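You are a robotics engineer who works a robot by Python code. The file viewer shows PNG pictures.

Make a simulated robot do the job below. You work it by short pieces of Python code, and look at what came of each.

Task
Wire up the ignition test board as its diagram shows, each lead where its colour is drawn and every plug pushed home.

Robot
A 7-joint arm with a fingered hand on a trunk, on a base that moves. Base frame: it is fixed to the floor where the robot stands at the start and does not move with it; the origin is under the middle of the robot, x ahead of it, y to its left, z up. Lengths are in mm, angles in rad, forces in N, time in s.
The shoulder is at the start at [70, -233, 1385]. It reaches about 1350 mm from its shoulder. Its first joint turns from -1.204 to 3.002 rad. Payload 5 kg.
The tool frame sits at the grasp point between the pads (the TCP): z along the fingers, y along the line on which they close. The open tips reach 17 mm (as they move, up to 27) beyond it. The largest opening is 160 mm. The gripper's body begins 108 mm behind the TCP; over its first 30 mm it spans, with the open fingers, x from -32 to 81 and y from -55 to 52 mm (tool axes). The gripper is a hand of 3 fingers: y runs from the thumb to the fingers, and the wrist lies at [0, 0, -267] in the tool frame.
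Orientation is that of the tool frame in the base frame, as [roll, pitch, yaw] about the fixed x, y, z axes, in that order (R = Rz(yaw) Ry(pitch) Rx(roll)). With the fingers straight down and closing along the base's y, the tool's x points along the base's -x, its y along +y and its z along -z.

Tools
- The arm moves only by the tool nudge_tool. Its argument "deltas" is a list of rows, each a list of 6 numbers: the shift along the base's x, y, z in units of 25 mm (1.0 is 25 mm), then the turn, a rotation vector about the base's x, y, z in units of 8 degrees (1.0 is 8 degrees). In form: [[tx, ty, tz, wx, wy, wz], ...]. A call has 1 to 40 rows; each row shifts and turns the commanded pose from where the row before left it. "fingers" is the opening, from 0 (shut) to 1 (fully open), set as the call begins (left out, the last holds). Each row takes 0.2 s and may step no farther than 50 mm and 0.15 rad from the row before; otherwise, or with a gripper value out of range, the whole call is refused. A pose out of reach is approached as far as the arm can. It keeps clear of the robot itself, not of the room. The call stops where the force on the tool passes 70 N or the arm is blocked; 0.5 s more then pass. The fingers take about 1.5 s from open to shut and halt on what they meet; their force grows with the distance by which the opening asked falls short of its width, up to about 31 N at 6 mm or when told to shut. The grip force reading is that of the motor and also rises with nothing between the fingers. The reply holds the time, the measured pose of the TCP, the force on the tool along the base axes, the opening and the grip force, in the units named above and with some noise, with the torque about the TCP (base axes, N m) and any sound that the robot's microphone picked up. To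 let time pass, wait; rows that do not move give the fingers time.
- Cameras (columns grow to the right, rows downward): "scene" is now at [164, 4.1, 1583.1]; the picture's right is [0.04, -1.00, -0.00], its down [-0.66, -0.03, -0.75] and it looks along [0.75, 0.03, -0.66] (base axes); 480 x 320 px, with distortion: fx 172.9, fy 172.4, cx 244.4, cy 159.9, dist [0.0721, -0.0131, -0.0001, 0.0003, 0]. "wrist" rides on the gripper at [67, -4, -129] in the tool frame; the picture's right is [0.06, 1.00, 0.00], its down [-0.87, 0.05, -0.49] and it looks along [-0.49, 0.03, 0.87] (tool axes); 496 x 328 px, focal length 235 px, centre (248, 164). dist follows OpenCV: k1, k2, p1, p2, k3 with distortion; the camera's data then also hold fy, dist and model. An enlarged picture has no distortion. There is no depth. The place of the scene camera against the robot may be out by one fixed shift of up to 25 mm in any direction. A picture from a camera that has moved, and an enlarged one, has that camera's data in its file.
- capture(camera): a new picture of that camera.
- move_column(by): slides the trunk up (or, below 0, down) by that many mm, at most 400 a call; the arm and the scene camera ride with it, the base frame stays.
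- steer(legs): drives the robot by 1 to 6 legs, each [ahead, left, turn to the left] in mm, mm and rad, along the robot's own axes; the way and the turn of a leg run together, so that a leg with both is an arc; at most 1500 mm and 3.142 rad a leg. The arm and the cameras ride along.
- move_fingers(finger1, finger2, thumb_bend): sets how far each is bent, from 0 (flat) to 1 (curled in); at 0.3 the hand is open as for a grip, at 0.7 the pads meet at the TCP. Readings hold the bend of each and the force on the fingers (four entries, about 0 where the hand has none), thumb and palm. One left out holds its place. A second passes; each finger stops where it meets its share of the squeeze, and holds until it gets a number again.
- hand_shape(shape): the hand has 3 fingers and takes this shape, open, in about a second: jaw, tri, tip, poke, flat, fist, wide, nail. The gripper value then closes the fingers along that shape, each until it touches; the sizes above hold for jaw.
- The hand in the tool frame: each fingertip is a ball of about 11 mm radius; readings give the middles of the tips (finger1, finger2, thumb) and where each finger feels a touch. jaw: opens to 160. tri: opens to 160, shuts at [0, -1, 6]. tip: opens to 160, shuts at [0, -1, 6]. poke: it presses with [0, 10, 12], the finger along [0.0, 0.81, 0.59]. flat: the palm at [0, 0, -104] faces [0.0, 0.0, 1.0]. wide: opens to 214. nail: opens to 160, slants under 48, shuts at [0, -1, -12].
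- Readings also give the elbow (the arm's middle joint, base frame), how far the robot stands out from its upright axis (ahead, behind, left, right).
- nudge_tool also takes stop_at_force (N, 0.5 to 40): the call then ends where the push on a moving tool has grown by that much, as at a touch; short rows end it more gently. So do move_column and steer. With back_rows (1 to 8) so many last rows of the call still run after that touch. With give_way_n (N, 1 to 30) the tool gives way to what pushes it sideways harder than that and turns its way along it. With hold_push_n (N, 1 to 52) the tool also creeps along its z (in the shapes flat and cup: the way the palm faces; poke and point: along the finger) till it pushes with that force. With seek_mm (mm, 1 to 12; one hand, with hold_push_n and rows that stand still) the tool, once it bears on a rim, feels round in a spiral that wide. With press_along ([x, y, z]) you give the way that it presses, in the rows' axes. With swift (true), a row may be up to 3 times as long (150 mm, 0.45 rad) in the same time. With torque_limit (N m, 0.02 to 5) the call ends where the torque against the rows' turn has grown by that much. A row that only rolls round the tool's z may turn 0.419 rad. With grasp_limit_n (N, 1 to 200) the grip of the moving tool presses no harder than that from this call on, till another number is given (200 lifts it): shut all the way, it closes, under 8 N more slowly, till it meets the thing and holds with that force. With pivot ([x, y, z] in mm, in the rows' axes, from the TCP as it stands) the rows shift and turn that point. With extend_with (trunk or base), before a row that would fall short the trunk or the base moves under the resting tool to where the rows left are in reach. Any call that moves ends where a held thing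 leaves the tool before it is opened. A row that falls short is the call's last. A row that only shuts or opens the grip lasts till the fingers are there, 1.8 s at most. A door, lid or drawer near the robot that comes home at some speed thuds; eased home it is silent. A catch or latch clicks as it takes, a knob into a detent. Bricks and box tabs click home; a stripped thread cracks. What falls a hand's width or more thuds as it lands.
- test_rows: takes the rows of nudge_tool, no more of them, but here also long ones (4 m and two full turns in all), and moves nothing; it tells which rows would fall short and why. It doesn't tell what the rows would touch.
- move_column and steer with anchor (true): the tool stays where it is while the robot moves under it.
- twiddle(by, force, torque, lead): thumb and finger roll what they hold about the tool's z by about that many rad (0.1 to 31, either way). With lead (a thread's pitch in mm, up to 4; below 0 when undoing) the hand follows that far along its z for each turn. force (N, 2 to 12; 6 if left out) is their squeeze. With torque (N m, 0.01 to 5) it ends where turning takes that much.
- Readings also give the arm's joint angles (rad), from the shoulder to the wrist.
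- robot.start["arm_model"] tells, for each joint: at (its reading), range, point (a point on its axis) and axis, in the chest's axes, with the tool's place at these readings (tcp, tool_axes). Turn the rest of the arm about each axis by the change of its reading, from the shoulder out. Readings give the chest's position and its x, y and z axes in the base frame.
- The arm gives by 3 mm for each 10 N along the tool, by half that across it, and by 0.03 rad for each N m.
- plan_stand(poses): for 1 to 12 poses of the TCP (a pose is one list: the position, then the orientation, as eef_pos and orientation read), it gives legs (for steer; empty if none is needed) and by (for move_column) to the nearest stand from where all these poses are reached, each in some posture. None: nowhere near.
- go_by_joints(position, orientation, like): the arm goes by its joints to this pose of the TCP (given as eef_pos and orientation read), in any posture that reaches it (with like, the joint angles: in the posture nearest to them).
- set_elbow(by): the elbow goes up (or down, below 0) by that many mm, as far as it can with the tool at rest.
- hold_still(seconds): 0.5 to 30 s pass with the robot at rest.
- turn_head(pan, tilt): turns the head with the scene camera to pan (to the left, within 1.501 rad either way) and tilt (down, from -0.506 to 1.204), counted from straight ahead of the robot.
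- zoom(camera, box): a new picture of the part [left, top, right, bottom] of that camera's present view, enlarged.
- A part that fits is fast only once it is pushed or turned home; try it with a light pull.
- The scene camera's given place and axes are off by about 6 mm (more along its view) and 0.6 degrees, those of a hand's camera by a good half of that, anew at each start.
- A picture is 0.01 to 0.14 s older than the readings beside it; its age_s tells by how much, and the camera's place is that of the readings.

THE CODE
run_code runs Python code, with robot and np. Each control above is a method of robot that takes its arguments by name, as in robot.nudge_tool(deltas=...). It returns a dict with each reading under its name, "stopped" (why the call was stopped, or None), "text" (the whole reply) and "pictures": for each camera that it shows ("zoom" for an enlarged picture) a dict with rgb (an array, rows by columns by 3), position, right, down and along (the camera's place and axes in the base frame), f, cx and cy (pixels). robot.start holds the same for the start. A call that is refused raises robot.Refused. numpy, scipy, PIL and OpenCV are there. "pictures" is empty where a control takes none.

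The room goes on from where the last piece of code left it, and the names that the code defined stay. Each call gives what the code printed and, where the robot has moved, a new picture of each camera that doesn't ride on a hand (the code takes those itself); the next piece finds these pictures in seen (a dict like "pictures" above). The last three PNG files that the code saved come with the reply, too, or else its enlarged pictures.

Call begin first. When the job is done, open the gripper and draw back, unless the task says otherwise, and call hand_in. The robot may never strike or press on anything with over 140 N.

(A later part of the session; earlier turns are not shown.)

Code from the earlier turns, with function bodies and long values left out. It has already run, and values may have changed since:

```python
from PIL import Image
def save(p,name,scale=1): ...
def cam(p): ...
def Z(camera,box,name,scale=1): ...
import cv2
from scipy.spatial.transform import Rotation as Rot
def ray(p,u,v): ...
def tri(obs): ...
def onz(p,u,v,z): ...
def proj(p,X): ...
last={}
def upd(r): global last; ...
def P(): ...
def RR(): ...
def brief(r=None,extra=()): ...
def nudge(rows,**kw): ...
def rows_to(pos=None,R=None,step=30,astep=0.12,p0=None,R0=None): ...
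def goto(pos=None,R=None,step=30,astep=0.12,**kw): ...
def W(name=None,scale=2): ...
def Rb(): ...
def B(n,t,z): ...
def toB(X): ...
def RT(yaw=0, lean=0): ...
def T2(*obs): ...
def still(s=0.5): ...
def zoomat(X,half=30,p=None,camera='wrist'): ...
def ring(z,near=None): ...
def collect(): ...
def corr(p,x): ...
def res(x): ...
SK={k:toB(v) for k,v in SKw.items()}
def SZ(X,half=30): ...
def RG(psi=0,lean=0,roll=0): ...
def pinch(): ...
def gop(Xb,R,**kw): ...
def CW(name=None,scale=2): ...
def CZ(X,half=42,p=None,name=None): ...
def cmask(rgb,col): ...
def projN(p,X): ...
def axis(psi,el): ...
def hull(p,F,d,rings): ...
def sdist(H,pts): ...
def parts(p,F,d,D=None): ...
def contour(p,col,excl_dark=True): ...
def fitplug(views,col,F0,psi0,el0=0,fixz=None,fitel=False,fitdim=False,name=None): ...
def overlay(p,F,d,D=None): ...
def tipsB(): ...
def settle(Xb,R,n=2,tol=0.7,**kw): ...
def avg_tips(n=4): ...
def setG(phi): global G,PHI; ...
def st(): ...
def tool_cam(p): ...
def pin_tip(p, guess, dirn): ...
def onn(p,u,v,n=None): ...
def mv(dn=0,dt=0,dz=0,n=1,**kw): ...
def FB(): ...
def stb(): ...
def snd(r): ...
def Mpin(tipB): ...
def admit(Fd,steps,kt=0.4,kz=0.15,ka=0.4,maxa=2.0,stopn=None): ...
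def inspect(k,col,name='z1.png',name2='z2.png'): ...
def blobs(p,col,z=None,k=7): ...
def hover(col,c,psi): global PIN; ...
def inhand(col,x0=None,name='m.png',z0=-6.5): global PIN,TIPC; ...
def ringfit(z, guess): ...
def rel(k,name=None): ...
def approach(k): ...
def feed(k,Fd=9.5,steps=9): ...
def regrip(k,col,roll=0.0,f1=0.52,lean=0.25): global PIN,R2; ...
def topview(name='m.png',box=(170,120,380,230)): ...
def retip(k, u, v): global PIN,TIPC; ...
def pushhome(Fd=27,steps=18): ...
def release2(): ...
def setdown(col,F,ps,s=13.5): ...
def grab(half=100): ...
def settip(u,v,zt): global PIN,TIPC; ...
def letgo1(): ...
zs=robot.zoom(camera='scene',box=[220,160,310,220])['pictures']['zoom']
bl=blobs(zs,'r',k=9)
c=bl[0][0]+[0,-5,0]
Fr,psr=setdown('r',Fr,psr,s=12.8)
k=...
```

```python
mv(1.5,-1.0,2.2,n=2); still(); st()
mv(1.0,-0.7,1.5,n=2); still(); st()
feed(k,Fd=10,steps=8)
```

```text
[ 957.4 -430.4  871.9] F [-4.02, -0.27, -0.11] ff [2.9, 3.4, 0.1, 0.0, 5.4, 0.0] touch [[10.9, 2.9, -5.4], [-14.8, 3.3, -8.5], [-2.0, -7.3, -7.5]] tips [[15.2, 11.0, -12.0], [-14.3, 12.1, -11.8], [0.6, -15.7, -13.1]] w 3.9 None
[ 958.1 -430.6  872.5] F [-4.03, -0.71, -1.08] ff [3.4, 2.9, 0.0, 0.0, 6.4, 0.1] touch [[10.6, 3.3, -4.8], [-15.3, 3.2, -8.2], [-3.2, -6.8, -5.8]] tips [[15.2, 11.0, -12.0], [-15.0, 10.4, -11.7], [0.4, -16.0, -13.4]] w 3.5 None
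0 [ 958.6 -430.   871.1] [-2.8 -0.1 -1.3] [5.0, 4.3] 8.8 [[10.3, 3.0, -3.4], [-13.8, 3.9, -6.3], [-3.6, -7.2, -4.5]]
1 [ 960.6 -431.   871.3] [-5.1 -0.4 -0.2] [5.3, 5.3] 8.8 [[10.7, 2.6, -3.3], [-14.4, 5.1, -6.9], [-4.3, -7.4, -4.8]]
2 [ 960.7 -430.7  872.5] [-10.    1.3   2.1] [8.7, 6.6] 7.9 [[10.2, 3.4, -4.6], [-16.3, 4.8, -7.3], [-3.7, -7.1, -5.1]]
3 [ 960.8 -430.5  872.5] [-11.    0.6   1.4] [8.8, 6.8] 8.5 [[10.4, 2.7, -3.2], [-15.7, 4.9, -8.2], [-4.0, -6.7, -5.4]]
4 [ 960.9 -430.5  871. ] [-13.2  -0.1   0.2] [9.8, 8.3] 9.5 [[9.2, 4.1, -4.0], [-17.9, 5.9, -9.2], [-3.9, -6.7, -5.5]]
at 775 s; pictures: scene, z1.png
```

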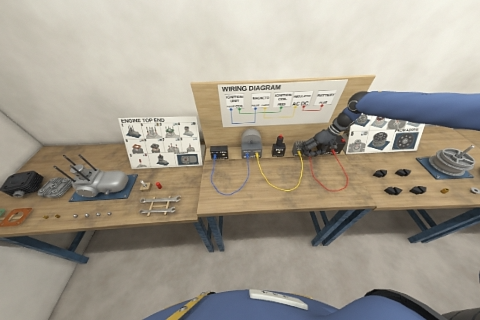

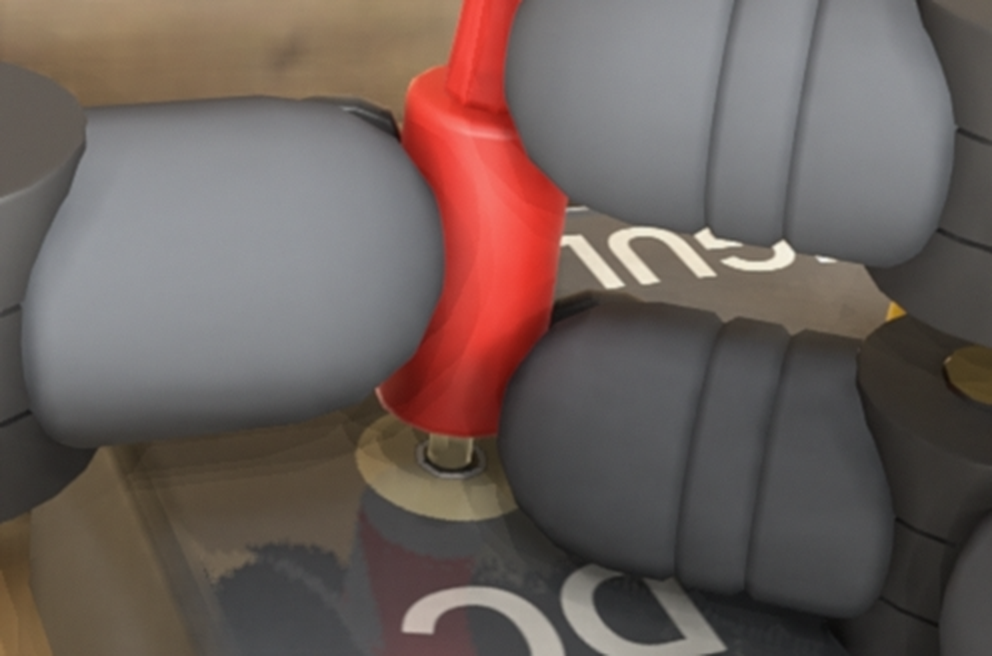

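```python
letgo1(); regrip(k,'r',roll=0.25)
if min(last['finger forces'][4],last['finger forces'][1])>3 and np.linalg.norm(FB())<4.5:
    pushhome(); release2(); z=inspect(k,'r')
```

```text
pin [ 959.  -431.2  872.4] F [ 0.4 -0.1  0.2] ff [0.0, 0.1, 0.0, 0.0, 0.1, 0.0] w 23.5 None []
pin [ 940.4 -439.   925.6] F [-0.3  0.2 -0.2] ff [0.0, 0.0, 0.0, 0.0, 0.1, 0.0] w 23.5 None []
front [ 943.8 -427.6  871.9] psi 0.9 el 0.0 rms 0.21 [241] 
[ 912.3 -427.5  869.7] F [0.0, -0.19, 0.28] ff [0.0, 0.0, 0.0, 0.1, 0.1, 0.1] touch None tips [[15.6, 47.6, 5.6], [-15.1, 22.0, 6.8], [0.2, -24.1, 5.7]] w 57.1 None
[ 912.5 -427.3  869.7] F [0.42, 1.49, 0.14] ff [0.0, 7.5, 0.0, 0.1, 5.5, 0.0] touch [None, [-14.8, 6.0, 3.9], [-6.1, 1.5, 0.7]] tips [[15.6, 47.6, 5.6], [-15.0, 14.1, 4.0], [0.4, -5.2, 1.7]] w 39.5 None
[0.7 1.4 0.1]
0 [ 914.2 -426.3  868.5] [-2.6  1.   0.6] 8.7 6.0 [[-15.4, 6.8, 4.2], [-6.9, 2.2, 1.0]] [] 
1 [ 914.1 -427.9  868. ] [-5.8  1.2  0.4] 9.7 6.7 [[-16.1, 7.0, 4.7], [-7.3, 1.1, 1.4]] [] 
2 [ 915.1 -427.5  869.4] [-9.7  1.1  0.5] 10.7 7.2 [[-15.6, 6.8, 4.8], [-6.9, 2.3, 0.7]] [] 
3 [ 915.5 -427.1  867.9] [-13.5   0.    0.4] 11.4 9.3 [[-15.6, 8.9, 4.3], [-7.5, 1.5, 0.8]] [] 
4 [ 917.1 -428.5  868.1] [-18.2  -0.4   0. ] 12.6 11.4 [[-16.2, 9.7, 3.5], [-7.3, 1.9, 0.8]] [] 
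5 [ 917.8 -428.3  867.6] [-20.9  -0.8   0.3] 13.2 12.0 [[-15.8, 11.5, 4.4], [-8.1, 2.0, 1.0]] [] 
6 [ 918.4 -429.   869. ] [-22.6  -1.3  -0. ] 13.3 13.6 [[-16.2, 11.6, 4.5], [-8.0, 2.1, 1.3]] [] 
7 [ 918.9 -429.2  868.9] [-24.7  -2.   -0.5] 14.0 15.6 [[-15.4, 11.0, 3.6], [-7.7, 3.5, 1.5]] [] 
8 [ 922.8 -428.5  868.2] [-17.9  -2.   -0.2] 10.9 12.0 [[-16.5, 10.4, 4.2], [-7.9, 3.6, 0.9]] [] 
9 [ 924.1 -430.7  867.8] [-20.6  -0.8  -0.2] 12.9 12.7 [[-15.1, 12.0, 3.7], [-7.9, 2.8, 0.9]] [] 
10 [ 924.3 -430.7  867.7] [-22.7  -1.8  -0.2] 13.4 14.0 [[-14.3, 12.0, 3.7], [-8.5, 2.7, 0.8]] [] 
pin [ 922.  -427.8  870.1] F [-2.2 -0.1 -0.1] ff [0.0, 7.8, 0.1, 0.0, 6.7, 0.1] w 36.5 None []
pin [ 922.4 -427.7  870.6] F [-0.8  0.  -0.1] ff [0.1, 0.0, 0.0, 0.0, 0.0, 0.0] w 55.5 None []
pin [ 910.7 -427.6  900.1] F [0.3 0.6 0.1] ff [0.0, 0.1, 0.0, 0.1, 0.0, 0.0] w 55.5 None []
front [ 950.5 -429.5  871.9] psi -1.5 el 0.0 rms 0.19 [507] 
gap 0.9
at 808 s; pictures: scene, m.png, z1.png, z2.png
```

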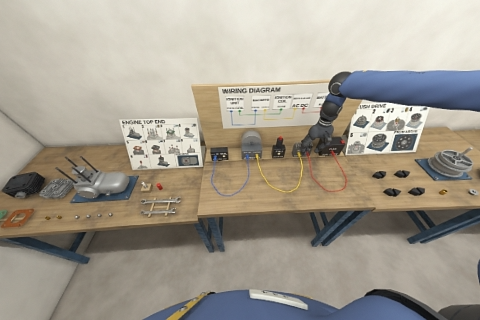

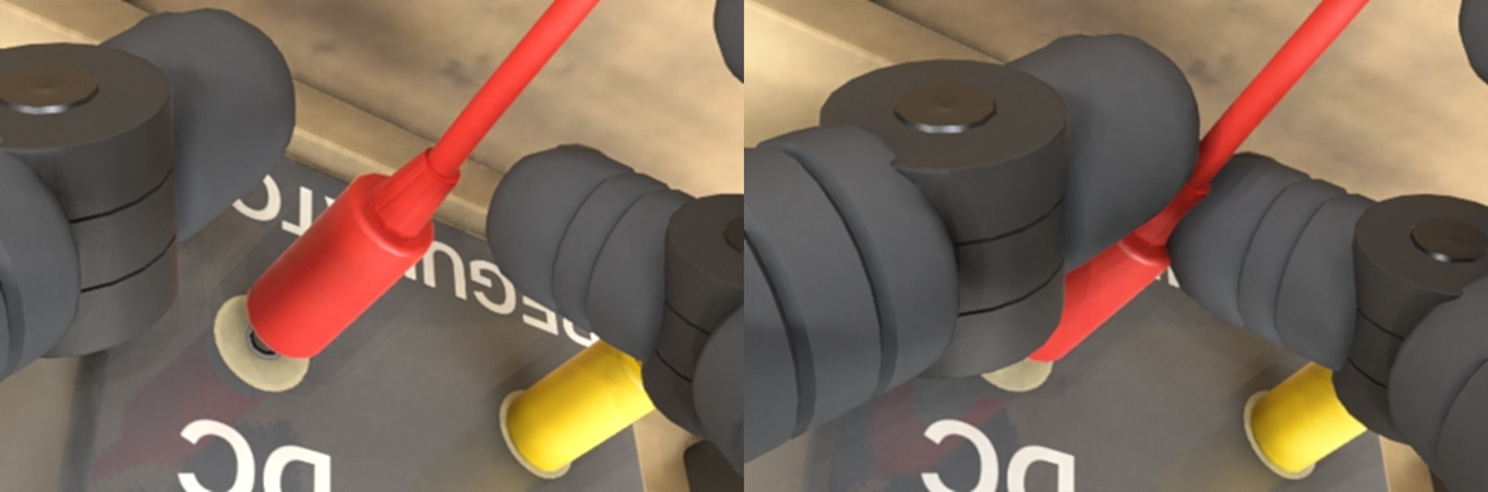

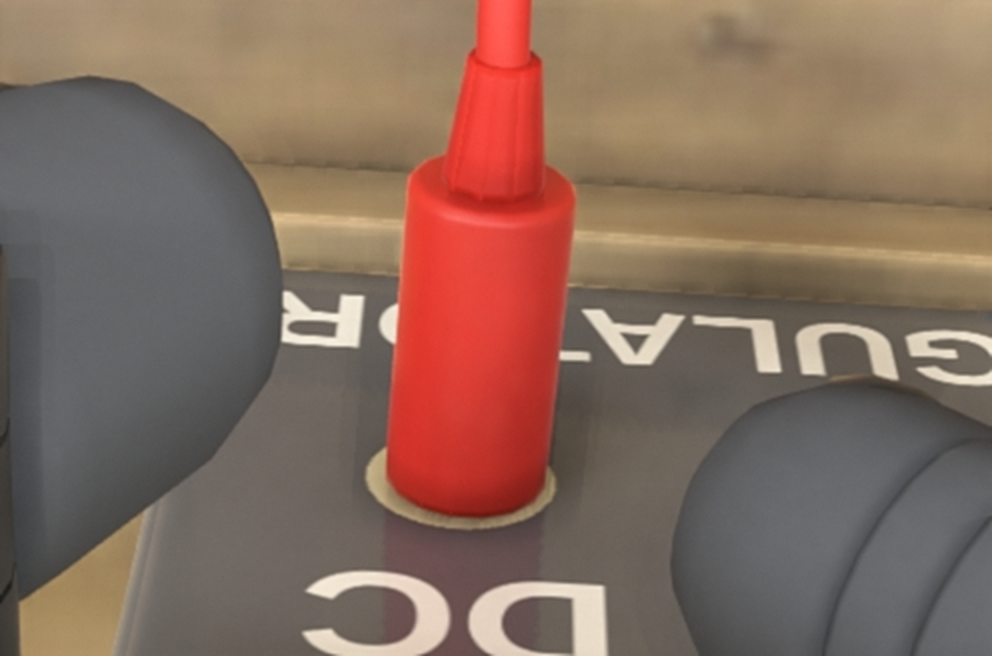

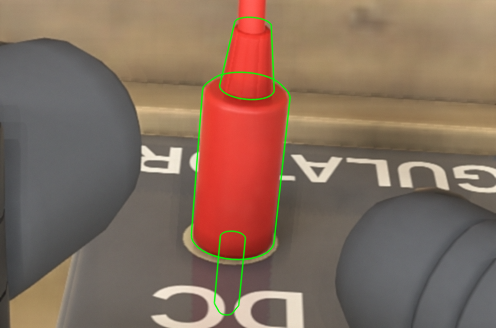

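```python
goto(B(830,-428,990),RT(0,0))
upd(robot.hand_shape(shape='jaw')); nudge([[0]*6]*2,fingers=0.45,grasp_limit_n=200)
goto(B(800,-428,990),RT(1.55,0)); goto(B(800,-428,990),RT(3.1,0)); brief(extra=['joint angles'])
gaps={}
def topcheck(keys_):
    ims=[]
    for k in keys_:
        R=RT(3.14,0); s_=SK[k]
        goto(B(946,s_[1],1062)-R.apply([67.4,-3.7,-129.8]),R,step=20); still()
        z=CZ(B(*s_)-B(10,0,0),41); gaps[k]=z
        im=z['rgb'].copy(); cv2.putText(im,k,(8,24),0,0.8,(0,255,0),2); ims.append(im)
    return ims
ims=topcheck(['plus','DC','AC','Mc','Mp','IUp'])
Image.fromarray(np.vstack([np.hstack(ims[:3]),np.hstack(ims[3:])])).save('m.png')
```

```text
t 818.8 pos [870.1, -258.9, 991.0] ori [-3.137, 0.001, 0.156] F [0.4, -0.1, -0.3] w 71.6 g 0.1 stop None joint angles=[1.951, 0.99, -2.218, 1.936, -1.196, 0.077, -2.213]
at 834 s; pictures: scene, m.png
```

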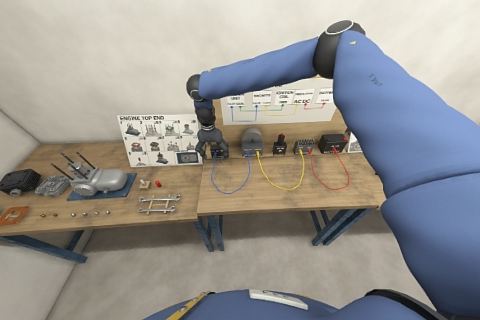

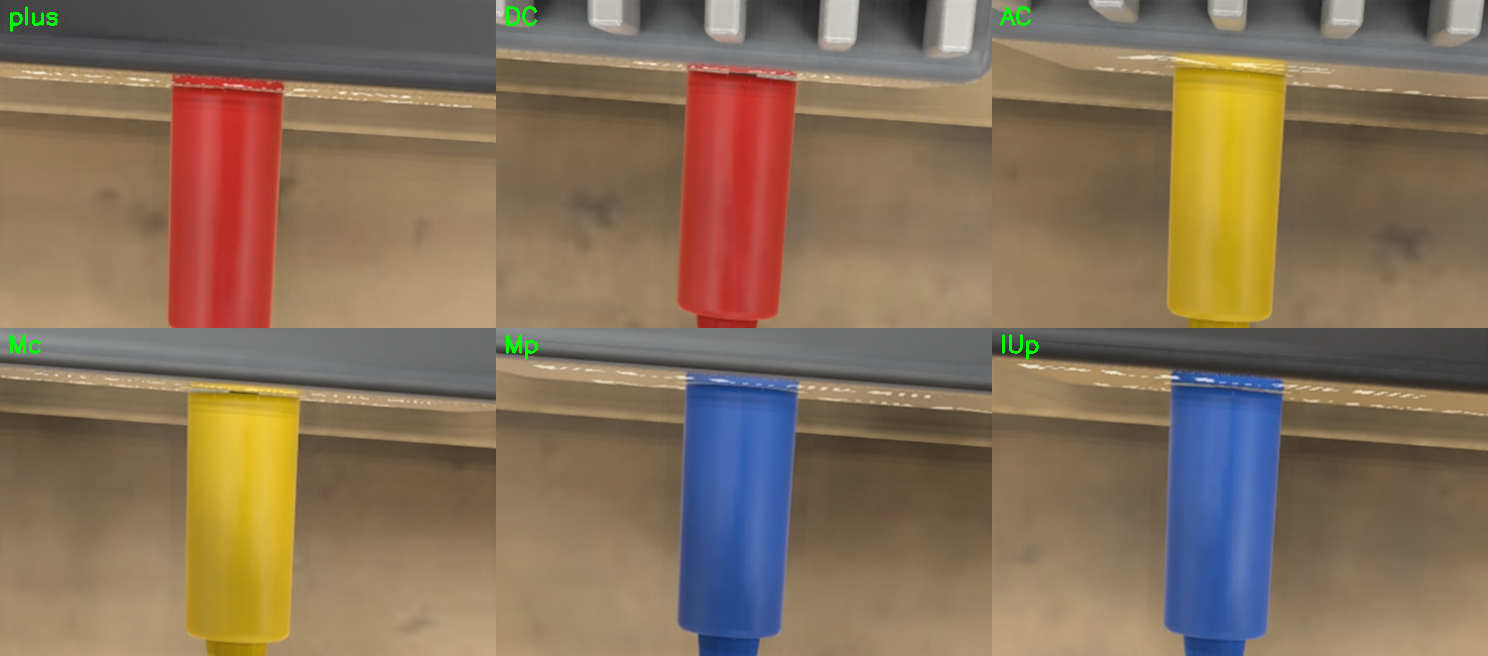

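```python
cr=[cv2.resize(gaps[k]['rgb'][30:115,160:325],None,fx=3,fy=3,interpolation=cv2.INTER_CUBIC) for k in ['plus','DC','AC','Mc','Mp','IUp']]
Image.fromarray(np.vstack([np.hstack(cr[:3]),np.hstack(cr[3:])])).save('m.png')
for k in gaps: print(k,toB(gaps[k]['position']))
```

```text
plus [ 946.5 -573.  1061.3]
DC [ 948.2 -431.9 1064.8]
AC [ 944.4 -379.  1064. ]
Mc [ 949.2 -131.8 1061.1]
Mp [ 947.8  -75.5 1062.6]
IUp [ 946.4  109.7 1063.4]
at 834 s; pictures: m.png
```

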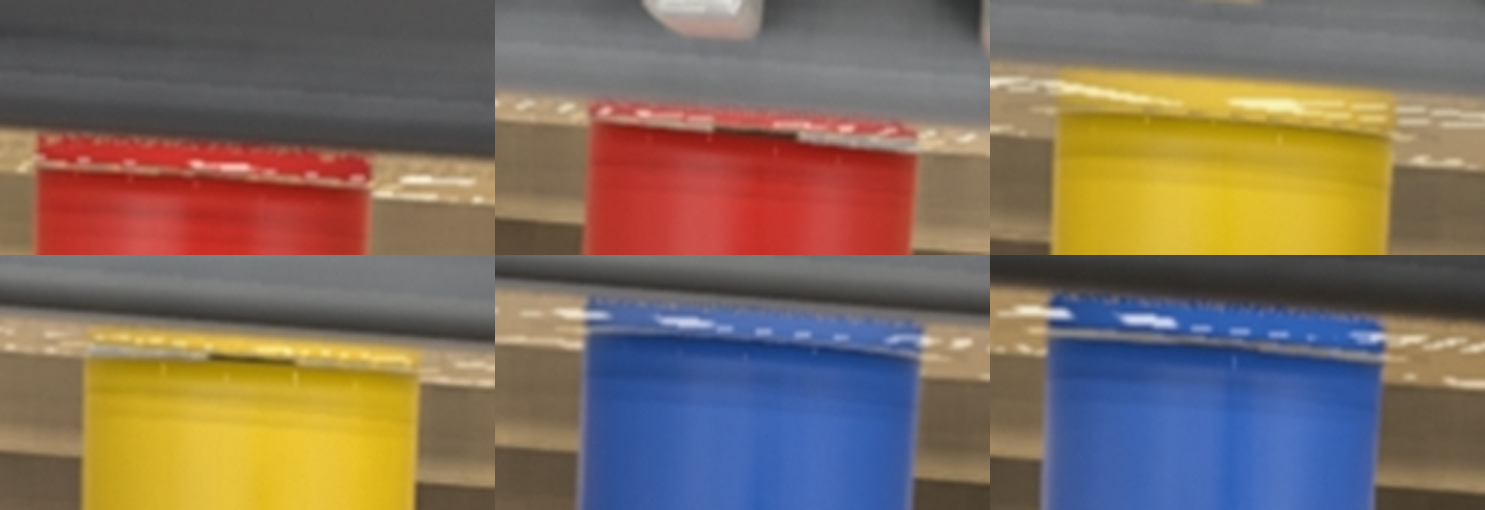

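```python
goto(B(800,110,1020),RT(3.1,0)); goto(B(760,100,1050),RT(1.55,0)); goto(B(740,200,1100),RT(0,0))
sc=robot.capture(camera='scene')['pictures']['scene']
print('bench back',toB(onz(sc,80,143,815)),'board top',onn(sc,192,80,1015),onn(sc,376,73,1015),'sign top',onn(sc,116,116,1040))
zs=robot.zoom(camera='scene',box=[100,60,400,260])['pictures']['zoom']; save(zs,'z1.png',2)
print(robot.test_rows(deltas=rows_to(B(1080,-200,1400),RT(0,0.2),step=200))['text'])
```

```text
bench back [1123.8  930.8  815. ] board top [1015.   165.3 1237.4] [1015.  -603.7 1236.6] sign top [1040.   569.1 1056. ]
every row is in reach
fingertips at the last pose, as now bent (base frame): [[1077.0, 61.0, 1390.0], [1106.0, 67.0, 1396.0], [1110.0, -28.0, 1394.0]]
at 842 s; pictures: scene, z1.png
```

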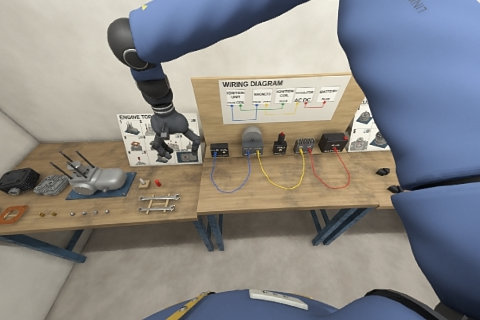

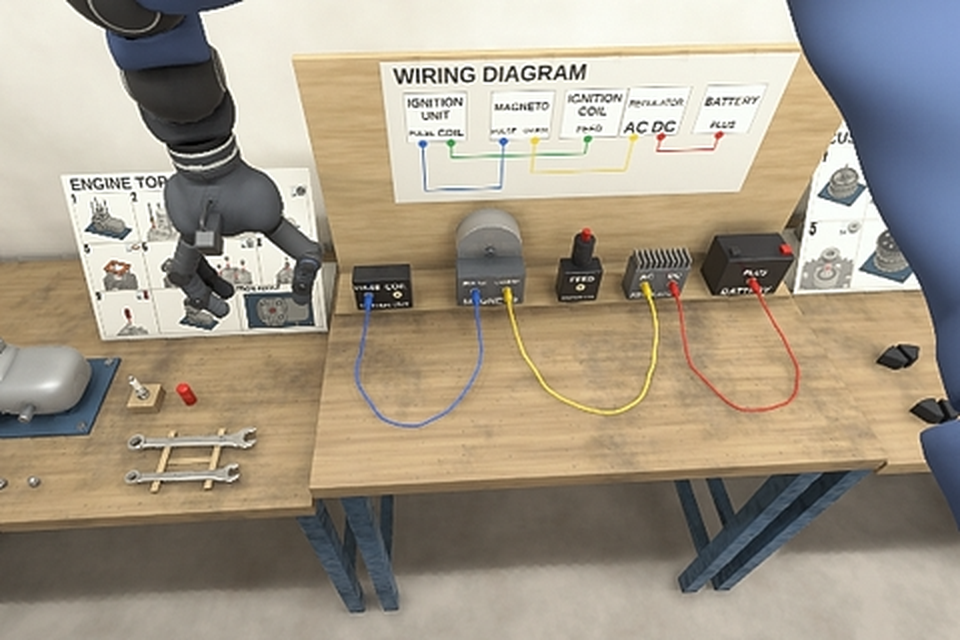

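```python
nudge([[0]*6]*2,fingers=1.0)
goto(B(780,50,1350),RT(0,0)); goto(B(800,0,1350),RT(1.55,0)); goto(B(850,0,1350),RT(3.1,0))
ims=[]
for t in (250,-200,-650):
    R=Rot.from_rotvec(Rb().apply([0,-0.0,0]))*RT(3.14,0)
    goto(B(900,t,1350),R) if t==250 else None
    r=goto(B(995,t,1350),R,step=20,stop_at_force=None) if False else goto(B(995,t,1350),R,step=20)
    still(); brief(); ims.append(W()['rgb'])
Image.fromarray(np.hstack(ims)).save('m.png')
goto(B(800,-450,1350),RT(3.1,0))
```

```text
t 857.8 pos [924.9, 438.1, 1350.0] ori [-3.134, 0.0, 0.196] F [0.0, 0.1, -0.1] w 159.2 g 0.1 stop None
t 864.1 pos [1016.0, 2.3, 1348.4] ori [-3.14, 0.001, 0.2] F [0.0, 0.0, -0.5] w 159.2 g 0.0 stop None
t 869.1 pos [1090.0, -373.7, 1349.3] ori [3.138, -0.011, 0.19] F [-0.5, -0.3, 0.7] w 159.2 g 0.1 stop None
at 871 s; pictures: scene, m.png
```

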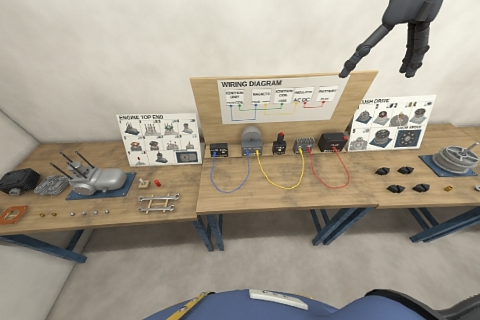

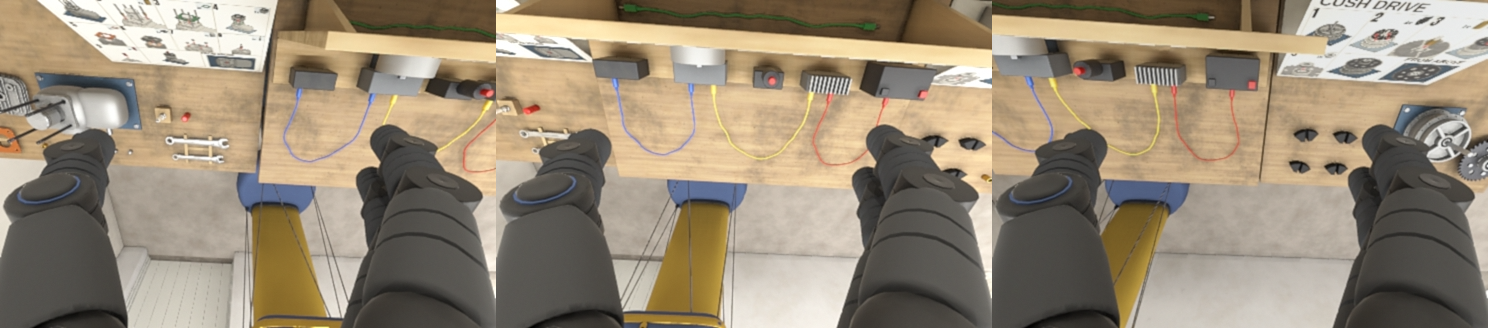

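```python
def RL(yaw,lean_b):  # lean about the board's t axis: >0 fingers point toward the wall
    return Rot.from_rotvec(Rb().apply([0,-lean_b,0]))*RT(yaw,0)
V={}
for nm,t in (('r',-400),('m',-200),('l',20)):
    goto(B(990,t,1340),RL(3.14,0.0),step=20) if nm=='r' else None
    r=goto(B(1015,t,1340),RL(3.14,0.3),step=20); still(); brief(extra=['elbow']); V[nm]=CW(nm+'.png')
```

```text
t 875.4 pos [1072.7, -192.3, 1340.4] ori [-3.137, -0.3, 0.199] F [-0.2, 0.2, -0.8] w 159.2 g 0.1 stop None elbow=[610.4, -464.7, 1696.8]
t 878.6 pos [1036.7, 5.2, 1340.5] ori [3.136, -0.299, 0.2] F [0.0, 0.4, -1.1] w 159.2 g 0.1 stop None elbow=[654.8, -349.5, 1718.6]
t 881.7 pos [988.9, 219.8, 1341.7] ori [-3.139, -0.298, 0.196] F [-0.2, -0.6, 0.8] w 159.2 g 0.1 stop None elbow=[678.0, -184.3, 1726.9]
at 882 s; pictures: scene, r.png, m.png, l.png
```

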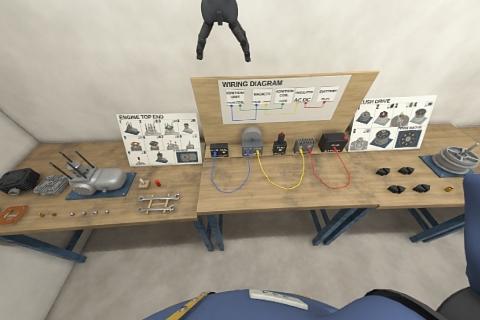

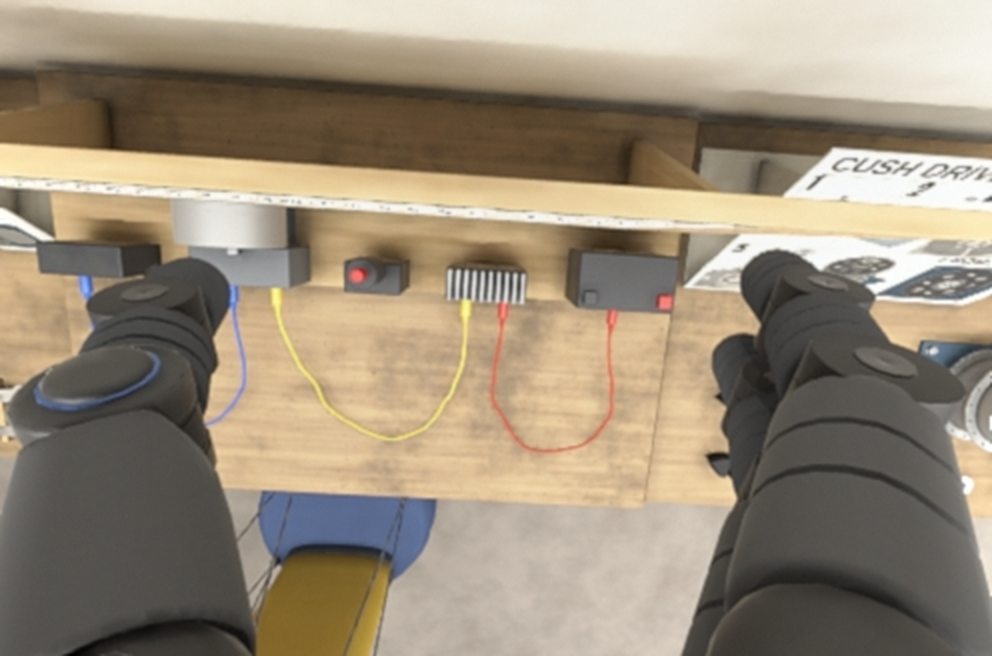

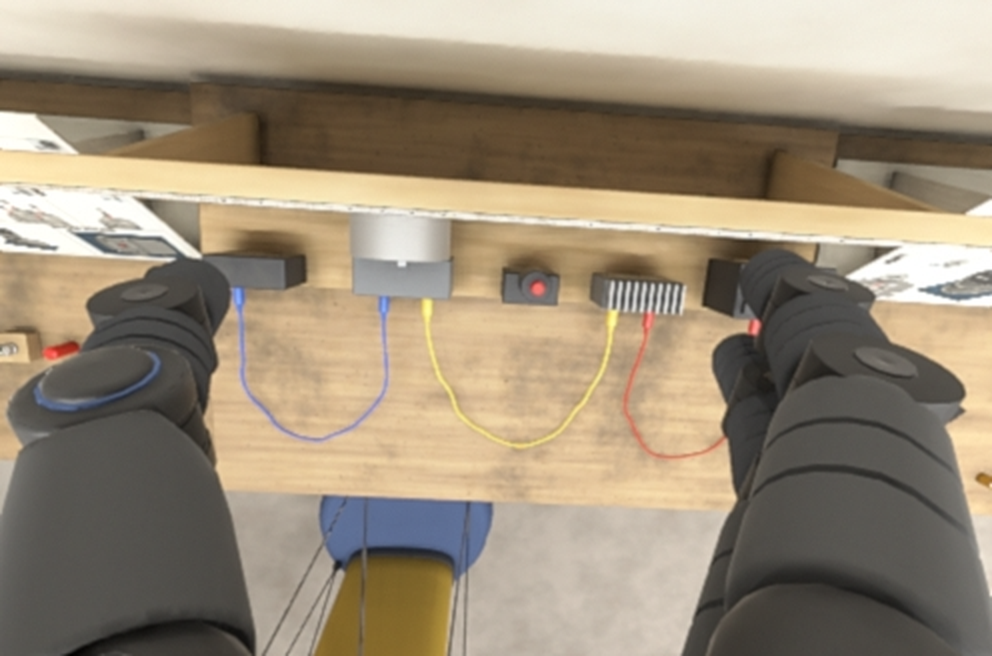

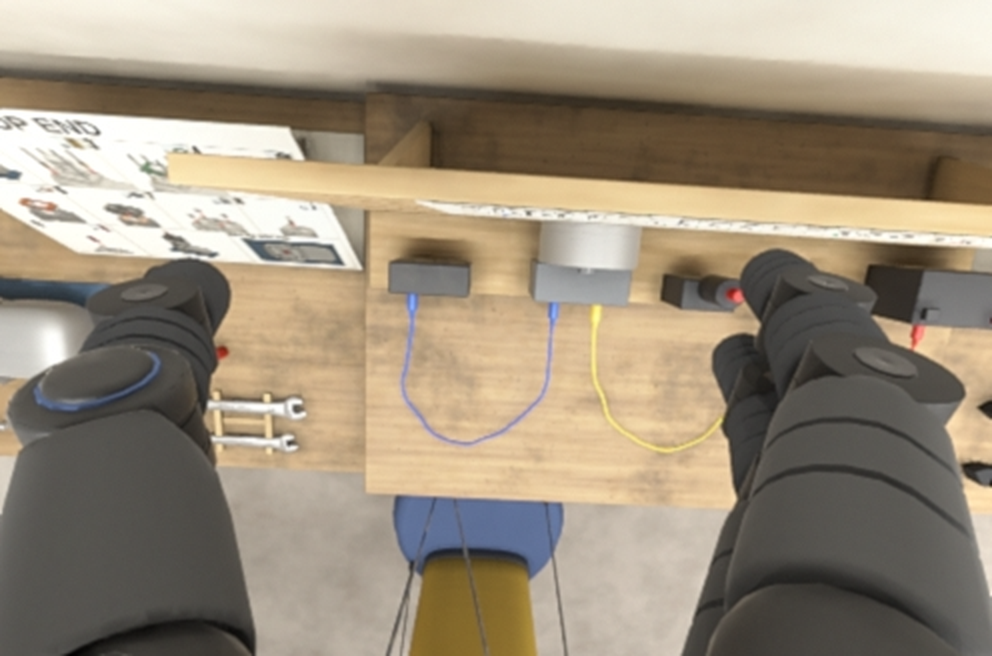

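```python
def T3(*obs):
    X,e=tri([(V[k],u/2,v/2) for k,u,v in obs]); return toB(X),e
for k_ in V: print(k_,toB(V[k_]['position']))
print('bench back L',T3(('r',38,72),('m',191,84),('l',366,94)))
print('bench back R',T3(('r',697,123),('m',838,133)))
print('wall line',toB(onz(V['m'],480/2,95/2,820)),toB(onz(V['m'],480/2,102/2,820)))
print('brace L rear bottom',T3(('r',112,122),('m',258,128),('l',431,130)))
print('brace L rear top',T3(('r',95,99),('m',248,112),('l',424,121)))
print('brace R rear top',T3(('r',638,140),('m',780,150),('l',945,157)))
for z_ in (1230,1240,1250): print('board top L',toB(onz(V['l'],169/2,154/2,z_)),toB(onz(V['l'],169/2,183/2,z_)))
sc=robot.capture(camera='scene')['pictures']['scene']
print(tri([(V['l'],169/2,183/2),(sc,192,79)])[1],toB(tri([(V['l'],169/2,183/2),(sc,192,79)])[0]))
print(last['text'])
```

```text
r [1039.7 -398.2 1484.2]
m [1044.6 -196.6 1486.4]
l [1040.7   21.3 1485.7]
bench back L (array([1201.1,  187.2,  810.6]), [1.1, 0.6, 1.1])
bench back R (array([1193.5, -670.2,  825.5]), [1.6, 1.6])
wall line [1211.  -186.7  820. ] [1202.5 -187.2  820. ]
brace L rear bottom (array([1153.3,  100.7,  813.7]), [8.4, 2.8, 9.1])
brace L rear top (array([1170. ,  108.9,  824.4]), [1.0, 1.7, 1.2])
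brace R rear top (array([1167. , -592.8,  830.1]), [2.2, 0.8, 1.6])
board top L [1067.3  183.2 1230. ] [1053.1  184.4 1230. ]
board top L [1066.3  176.9 1240. ] [1052.6  178.  1240. ]
board top L [1065.2  170.5 1250. ] [1052.1  171.7 1250. ]
[6.7, 6.7] [1052.7  177.5 1228.3]
time_s: 881.7
eef_pos: [988.9, 219.8, 1341.7]
orientation: [-3.139, -0.298, 0.196]
ft_force: [-0.2, -0.6, 0.8]
mean force: [0.28, -0.02, -0.12]
wrist_torque: [-0.03, -0.02, -0.02]
width: 159.2
grasp_force: 0.1
shape: jaw
bend: [0.3, 0.3, 0.3]
finger forces: [0.1, 0.0, 0.0, 0.0, 0.0, 0.1]
fingertips: [[14.8, 90.3, 6.0], [-13.8, 89.9, 5.9], [0.0, -92.0, 5.2]]
joint angles: [2.264, 0.195, -2.053, 1.482, -1.203, 0.415, -1.876]
elbow: [678.0, -184.3, 1726.9]
trunk travel left (down, up): [-775.0, 165.0]
robot x, y, heading: [117.4, 22.8, 0.192]
stands out: [934.0, 280.0, 280.0, 406.0]
chest position: [123.9, 21.5, 1385.0]
chest axes: [[0.9817, 0.1904, -0.005], [-0.1903, 0.9817, 0.0019], [0.0053, -0.0009, 1.0]]
head pan, tilt: [-0.051, 0.85]
at 882 s; pictures: none, as the robot has not moved
```

```python
am=robot.start['arm_model']
goto(B(900,-100,1380),RL(3.14,0.1),step=25)
r=upd(robot.steer(legs=[[130,0,0]])); brief(extra=['robot x, y, heading','elbow'])
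r=upd(robot.move_column(by=60)); brief(extra=['elbow'])
for nm,t in (('r',-420),('m',-220),('l',0)):
    r=goto(B(1065,t,1330),RL(3.14,0.15),step=20); still(); brief(extra=['elbow']); V[nm]=CW()
    im=(255*(V[nm]['rgb']/255.)**0.7).astype(np.uint8); Image.fromarray(im).resize((992,656),Image.LANCZOS).save(nm+'.png'); print(toB(V[nm]['position']))
```

```text
t 885.4 pos [1033.6, 103.4, 1377.7] ori [3.141, -0.104, 0.192] F [-1.1, -0.4, 0.4] w 159.2 g 0.0 stop None robot x, y, heading=[246.2, 49.3, 0.192] elbow=[754.5, -271.3, 1768.5]
t 886.8 pos [1032.3, 102.8, 1437.5] ori [3.139, -0.105, 0.194] F [0.4, 0.1, 0.4] w 159.2 g 0.0 stop None elbow=[755.6, -273.0, 1828.4]
t 891.6 pos [1128.6, -201.2, 1334.9] ori [3.14, -0.152, 0.196] F [-0.5, 0.5, 0.2] w 159.2 g 0.1 stop None elbow=[725.2, -465.7, 1748.1]
[1114.5 -417.2 1474.5]
t 894.6 pos [1087.4, -4.1, 1328.2] ori [3.14, -0.153, 0.198] F [0.7, 0.3, 0.8] w 159.2 g 0.2 stop None elbow=[779.4, -360.6, 1767.6]
[1113.5 -216.4 1467.5]
t 897.7 pos [1045.0, 211.5, 1330.9] ori [-3.141, -0.149, 0.198] F [0.3, -0.3, -0.8] w 159.2 g 0.0 stop None elbow=[809.1, -190.8, 1775.0]
[1113.7    2.  1468.3]
at 898 s; pictures: scene, r.png, m.png, l.png
```

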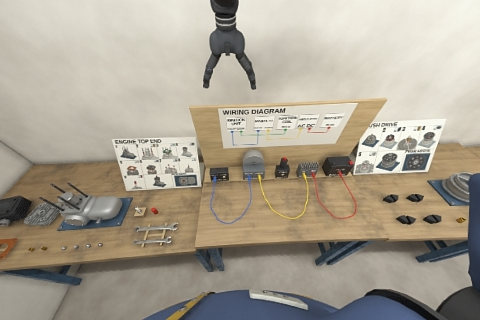

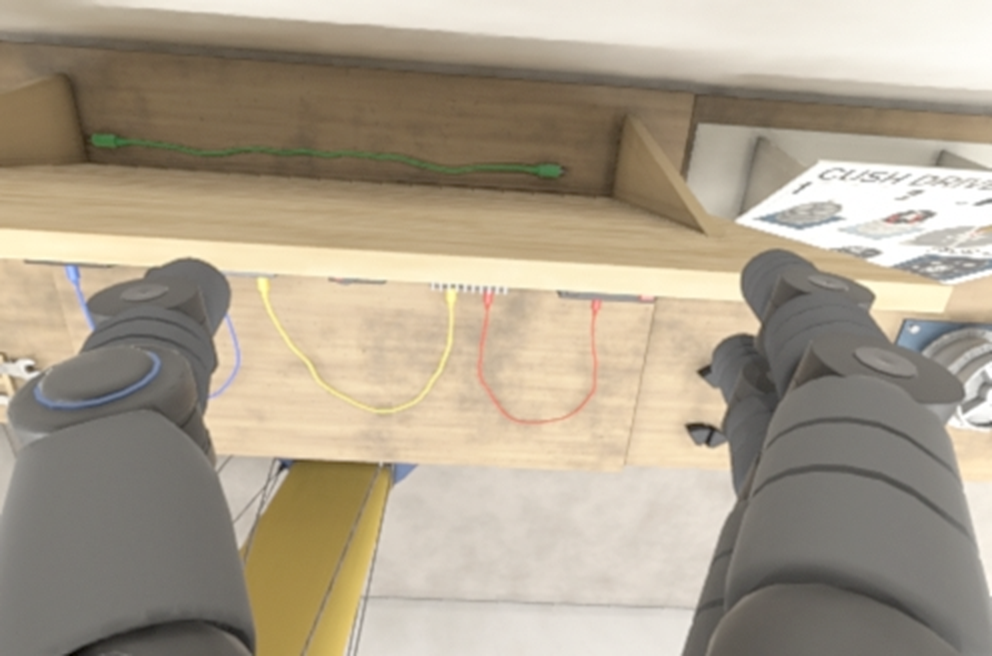

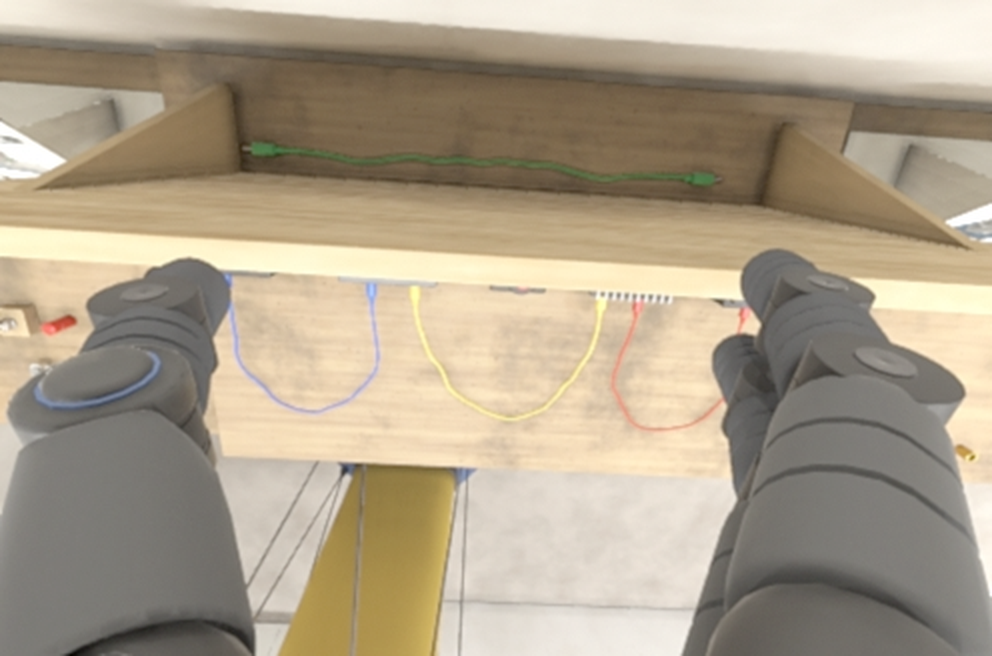

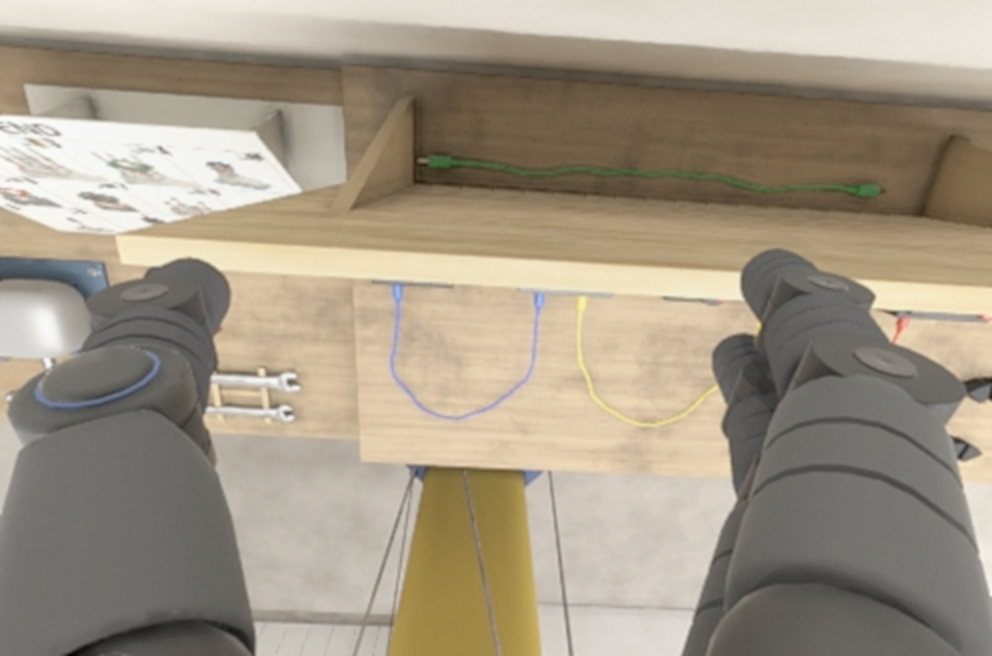

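```python
print('plug L',T3(('r',104,141),('m',263,150),('l',440,162)))
print('plug R',T3(('r',548,171),('m',703,179),('l',869,191)))
print('cord mid',toB(onz(V['m'],480/2,162/2,822)),toB(onz(V['m'],350/2,161/2,822)),toB(onz(V['m'],600/2,180/2,822)))
print('brace L foot',T3(('r',88,163),('m',240,172),('l',415,183)))
print('brace R foot',T3(('r',612,197),('m',762,204),('l',922,215)))
print('brace L apex',T3(('m',35,188),('l',352,207)))
print('brace R apex',T3(('r',706,234),('m',966,246)))
print('brace L rear',T3(('r',66,73),('m',226,84),('l',413,97)))
print('bench back R',T3(('r',694,95),('m',853,102)))
print('wall foot',[toB(onz(V['m'],480/2,v/2,820)) for v in (66,72,76)])
for z_ in (1230,1240): print('top',[toB(onz(V['m'],480/2,v/2,z_)) for v in (256,286)])
print('top L',toB(tri([(V['l'],121/2,264/2),(V_l0,169/2,183/2)])[0]) if 'V_l0' in globals() else '')
z=CZ(B(1130,-100,820),90,name='z1.png')
goto(B(900,0,1400),RL(3.14,0)); goto(B(760,0,1330),RT(1.571,-0.0))
robot.turn_head(pan=0,tilt=0.35); still()
zs=robot.zoom(camera='scene',box=[120,10,360,250])['pictures']['zoom']
sc1=robot.capture(camera='scene')['pictures']['scene']; save(sc1,'z2.png',2)
print(toB(sc1['position']),toB(P()))
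```

```text
plug L (array([1095.7,   63.4,  833.2]), [0.2, 0.3, 0.2])
plug R (array([1094.7, -495.4,  838. ]), [0.2, 1.3, 1.1])
cord mid [1098.4 -207.7  822. ] [1089.1  -40.7  822. ] [1085.9 -366.3  822. ]
brace L foot (array([1067.4,   97. ,  825.4]), [1.3, 2.2, 0.9])
brace R foot (array([1067.7, -584.9,  829.5]), [0.9, 1.5, 0.6])
brace L apex (array([1069.1,   98.3, 1119.1]), [0.3, 0.3])
brace R apex (array([1066.2, -587.7, 1112.9]), [1.4, 1.4])
brace L rear (array([1169.2,  100. ,  824.6]), [2.4, 3.4, 1.4])
bench back R (array([1197.2, -672.3,  820.6]), [1.5, 1.5])
wall foot [array([1208.2, -202.1,  820. ]), array([1201.7, -202.4,  820. ]), array([1197.4, -202.6,  820. ])]
top [array([1062.8, -215.5, 1230. ]), array([1047. , -216.3, 1230. ])]
top [array([1064.9, -215.5, 1240. ]), array([1049.8, -216.3, 1240. ])]
top L 
[ 427.7   -7.6 1686.5] [ 759.1   -0.1 1332.5]
at 904 s; pictures: scene, z1.png, z2.png
```

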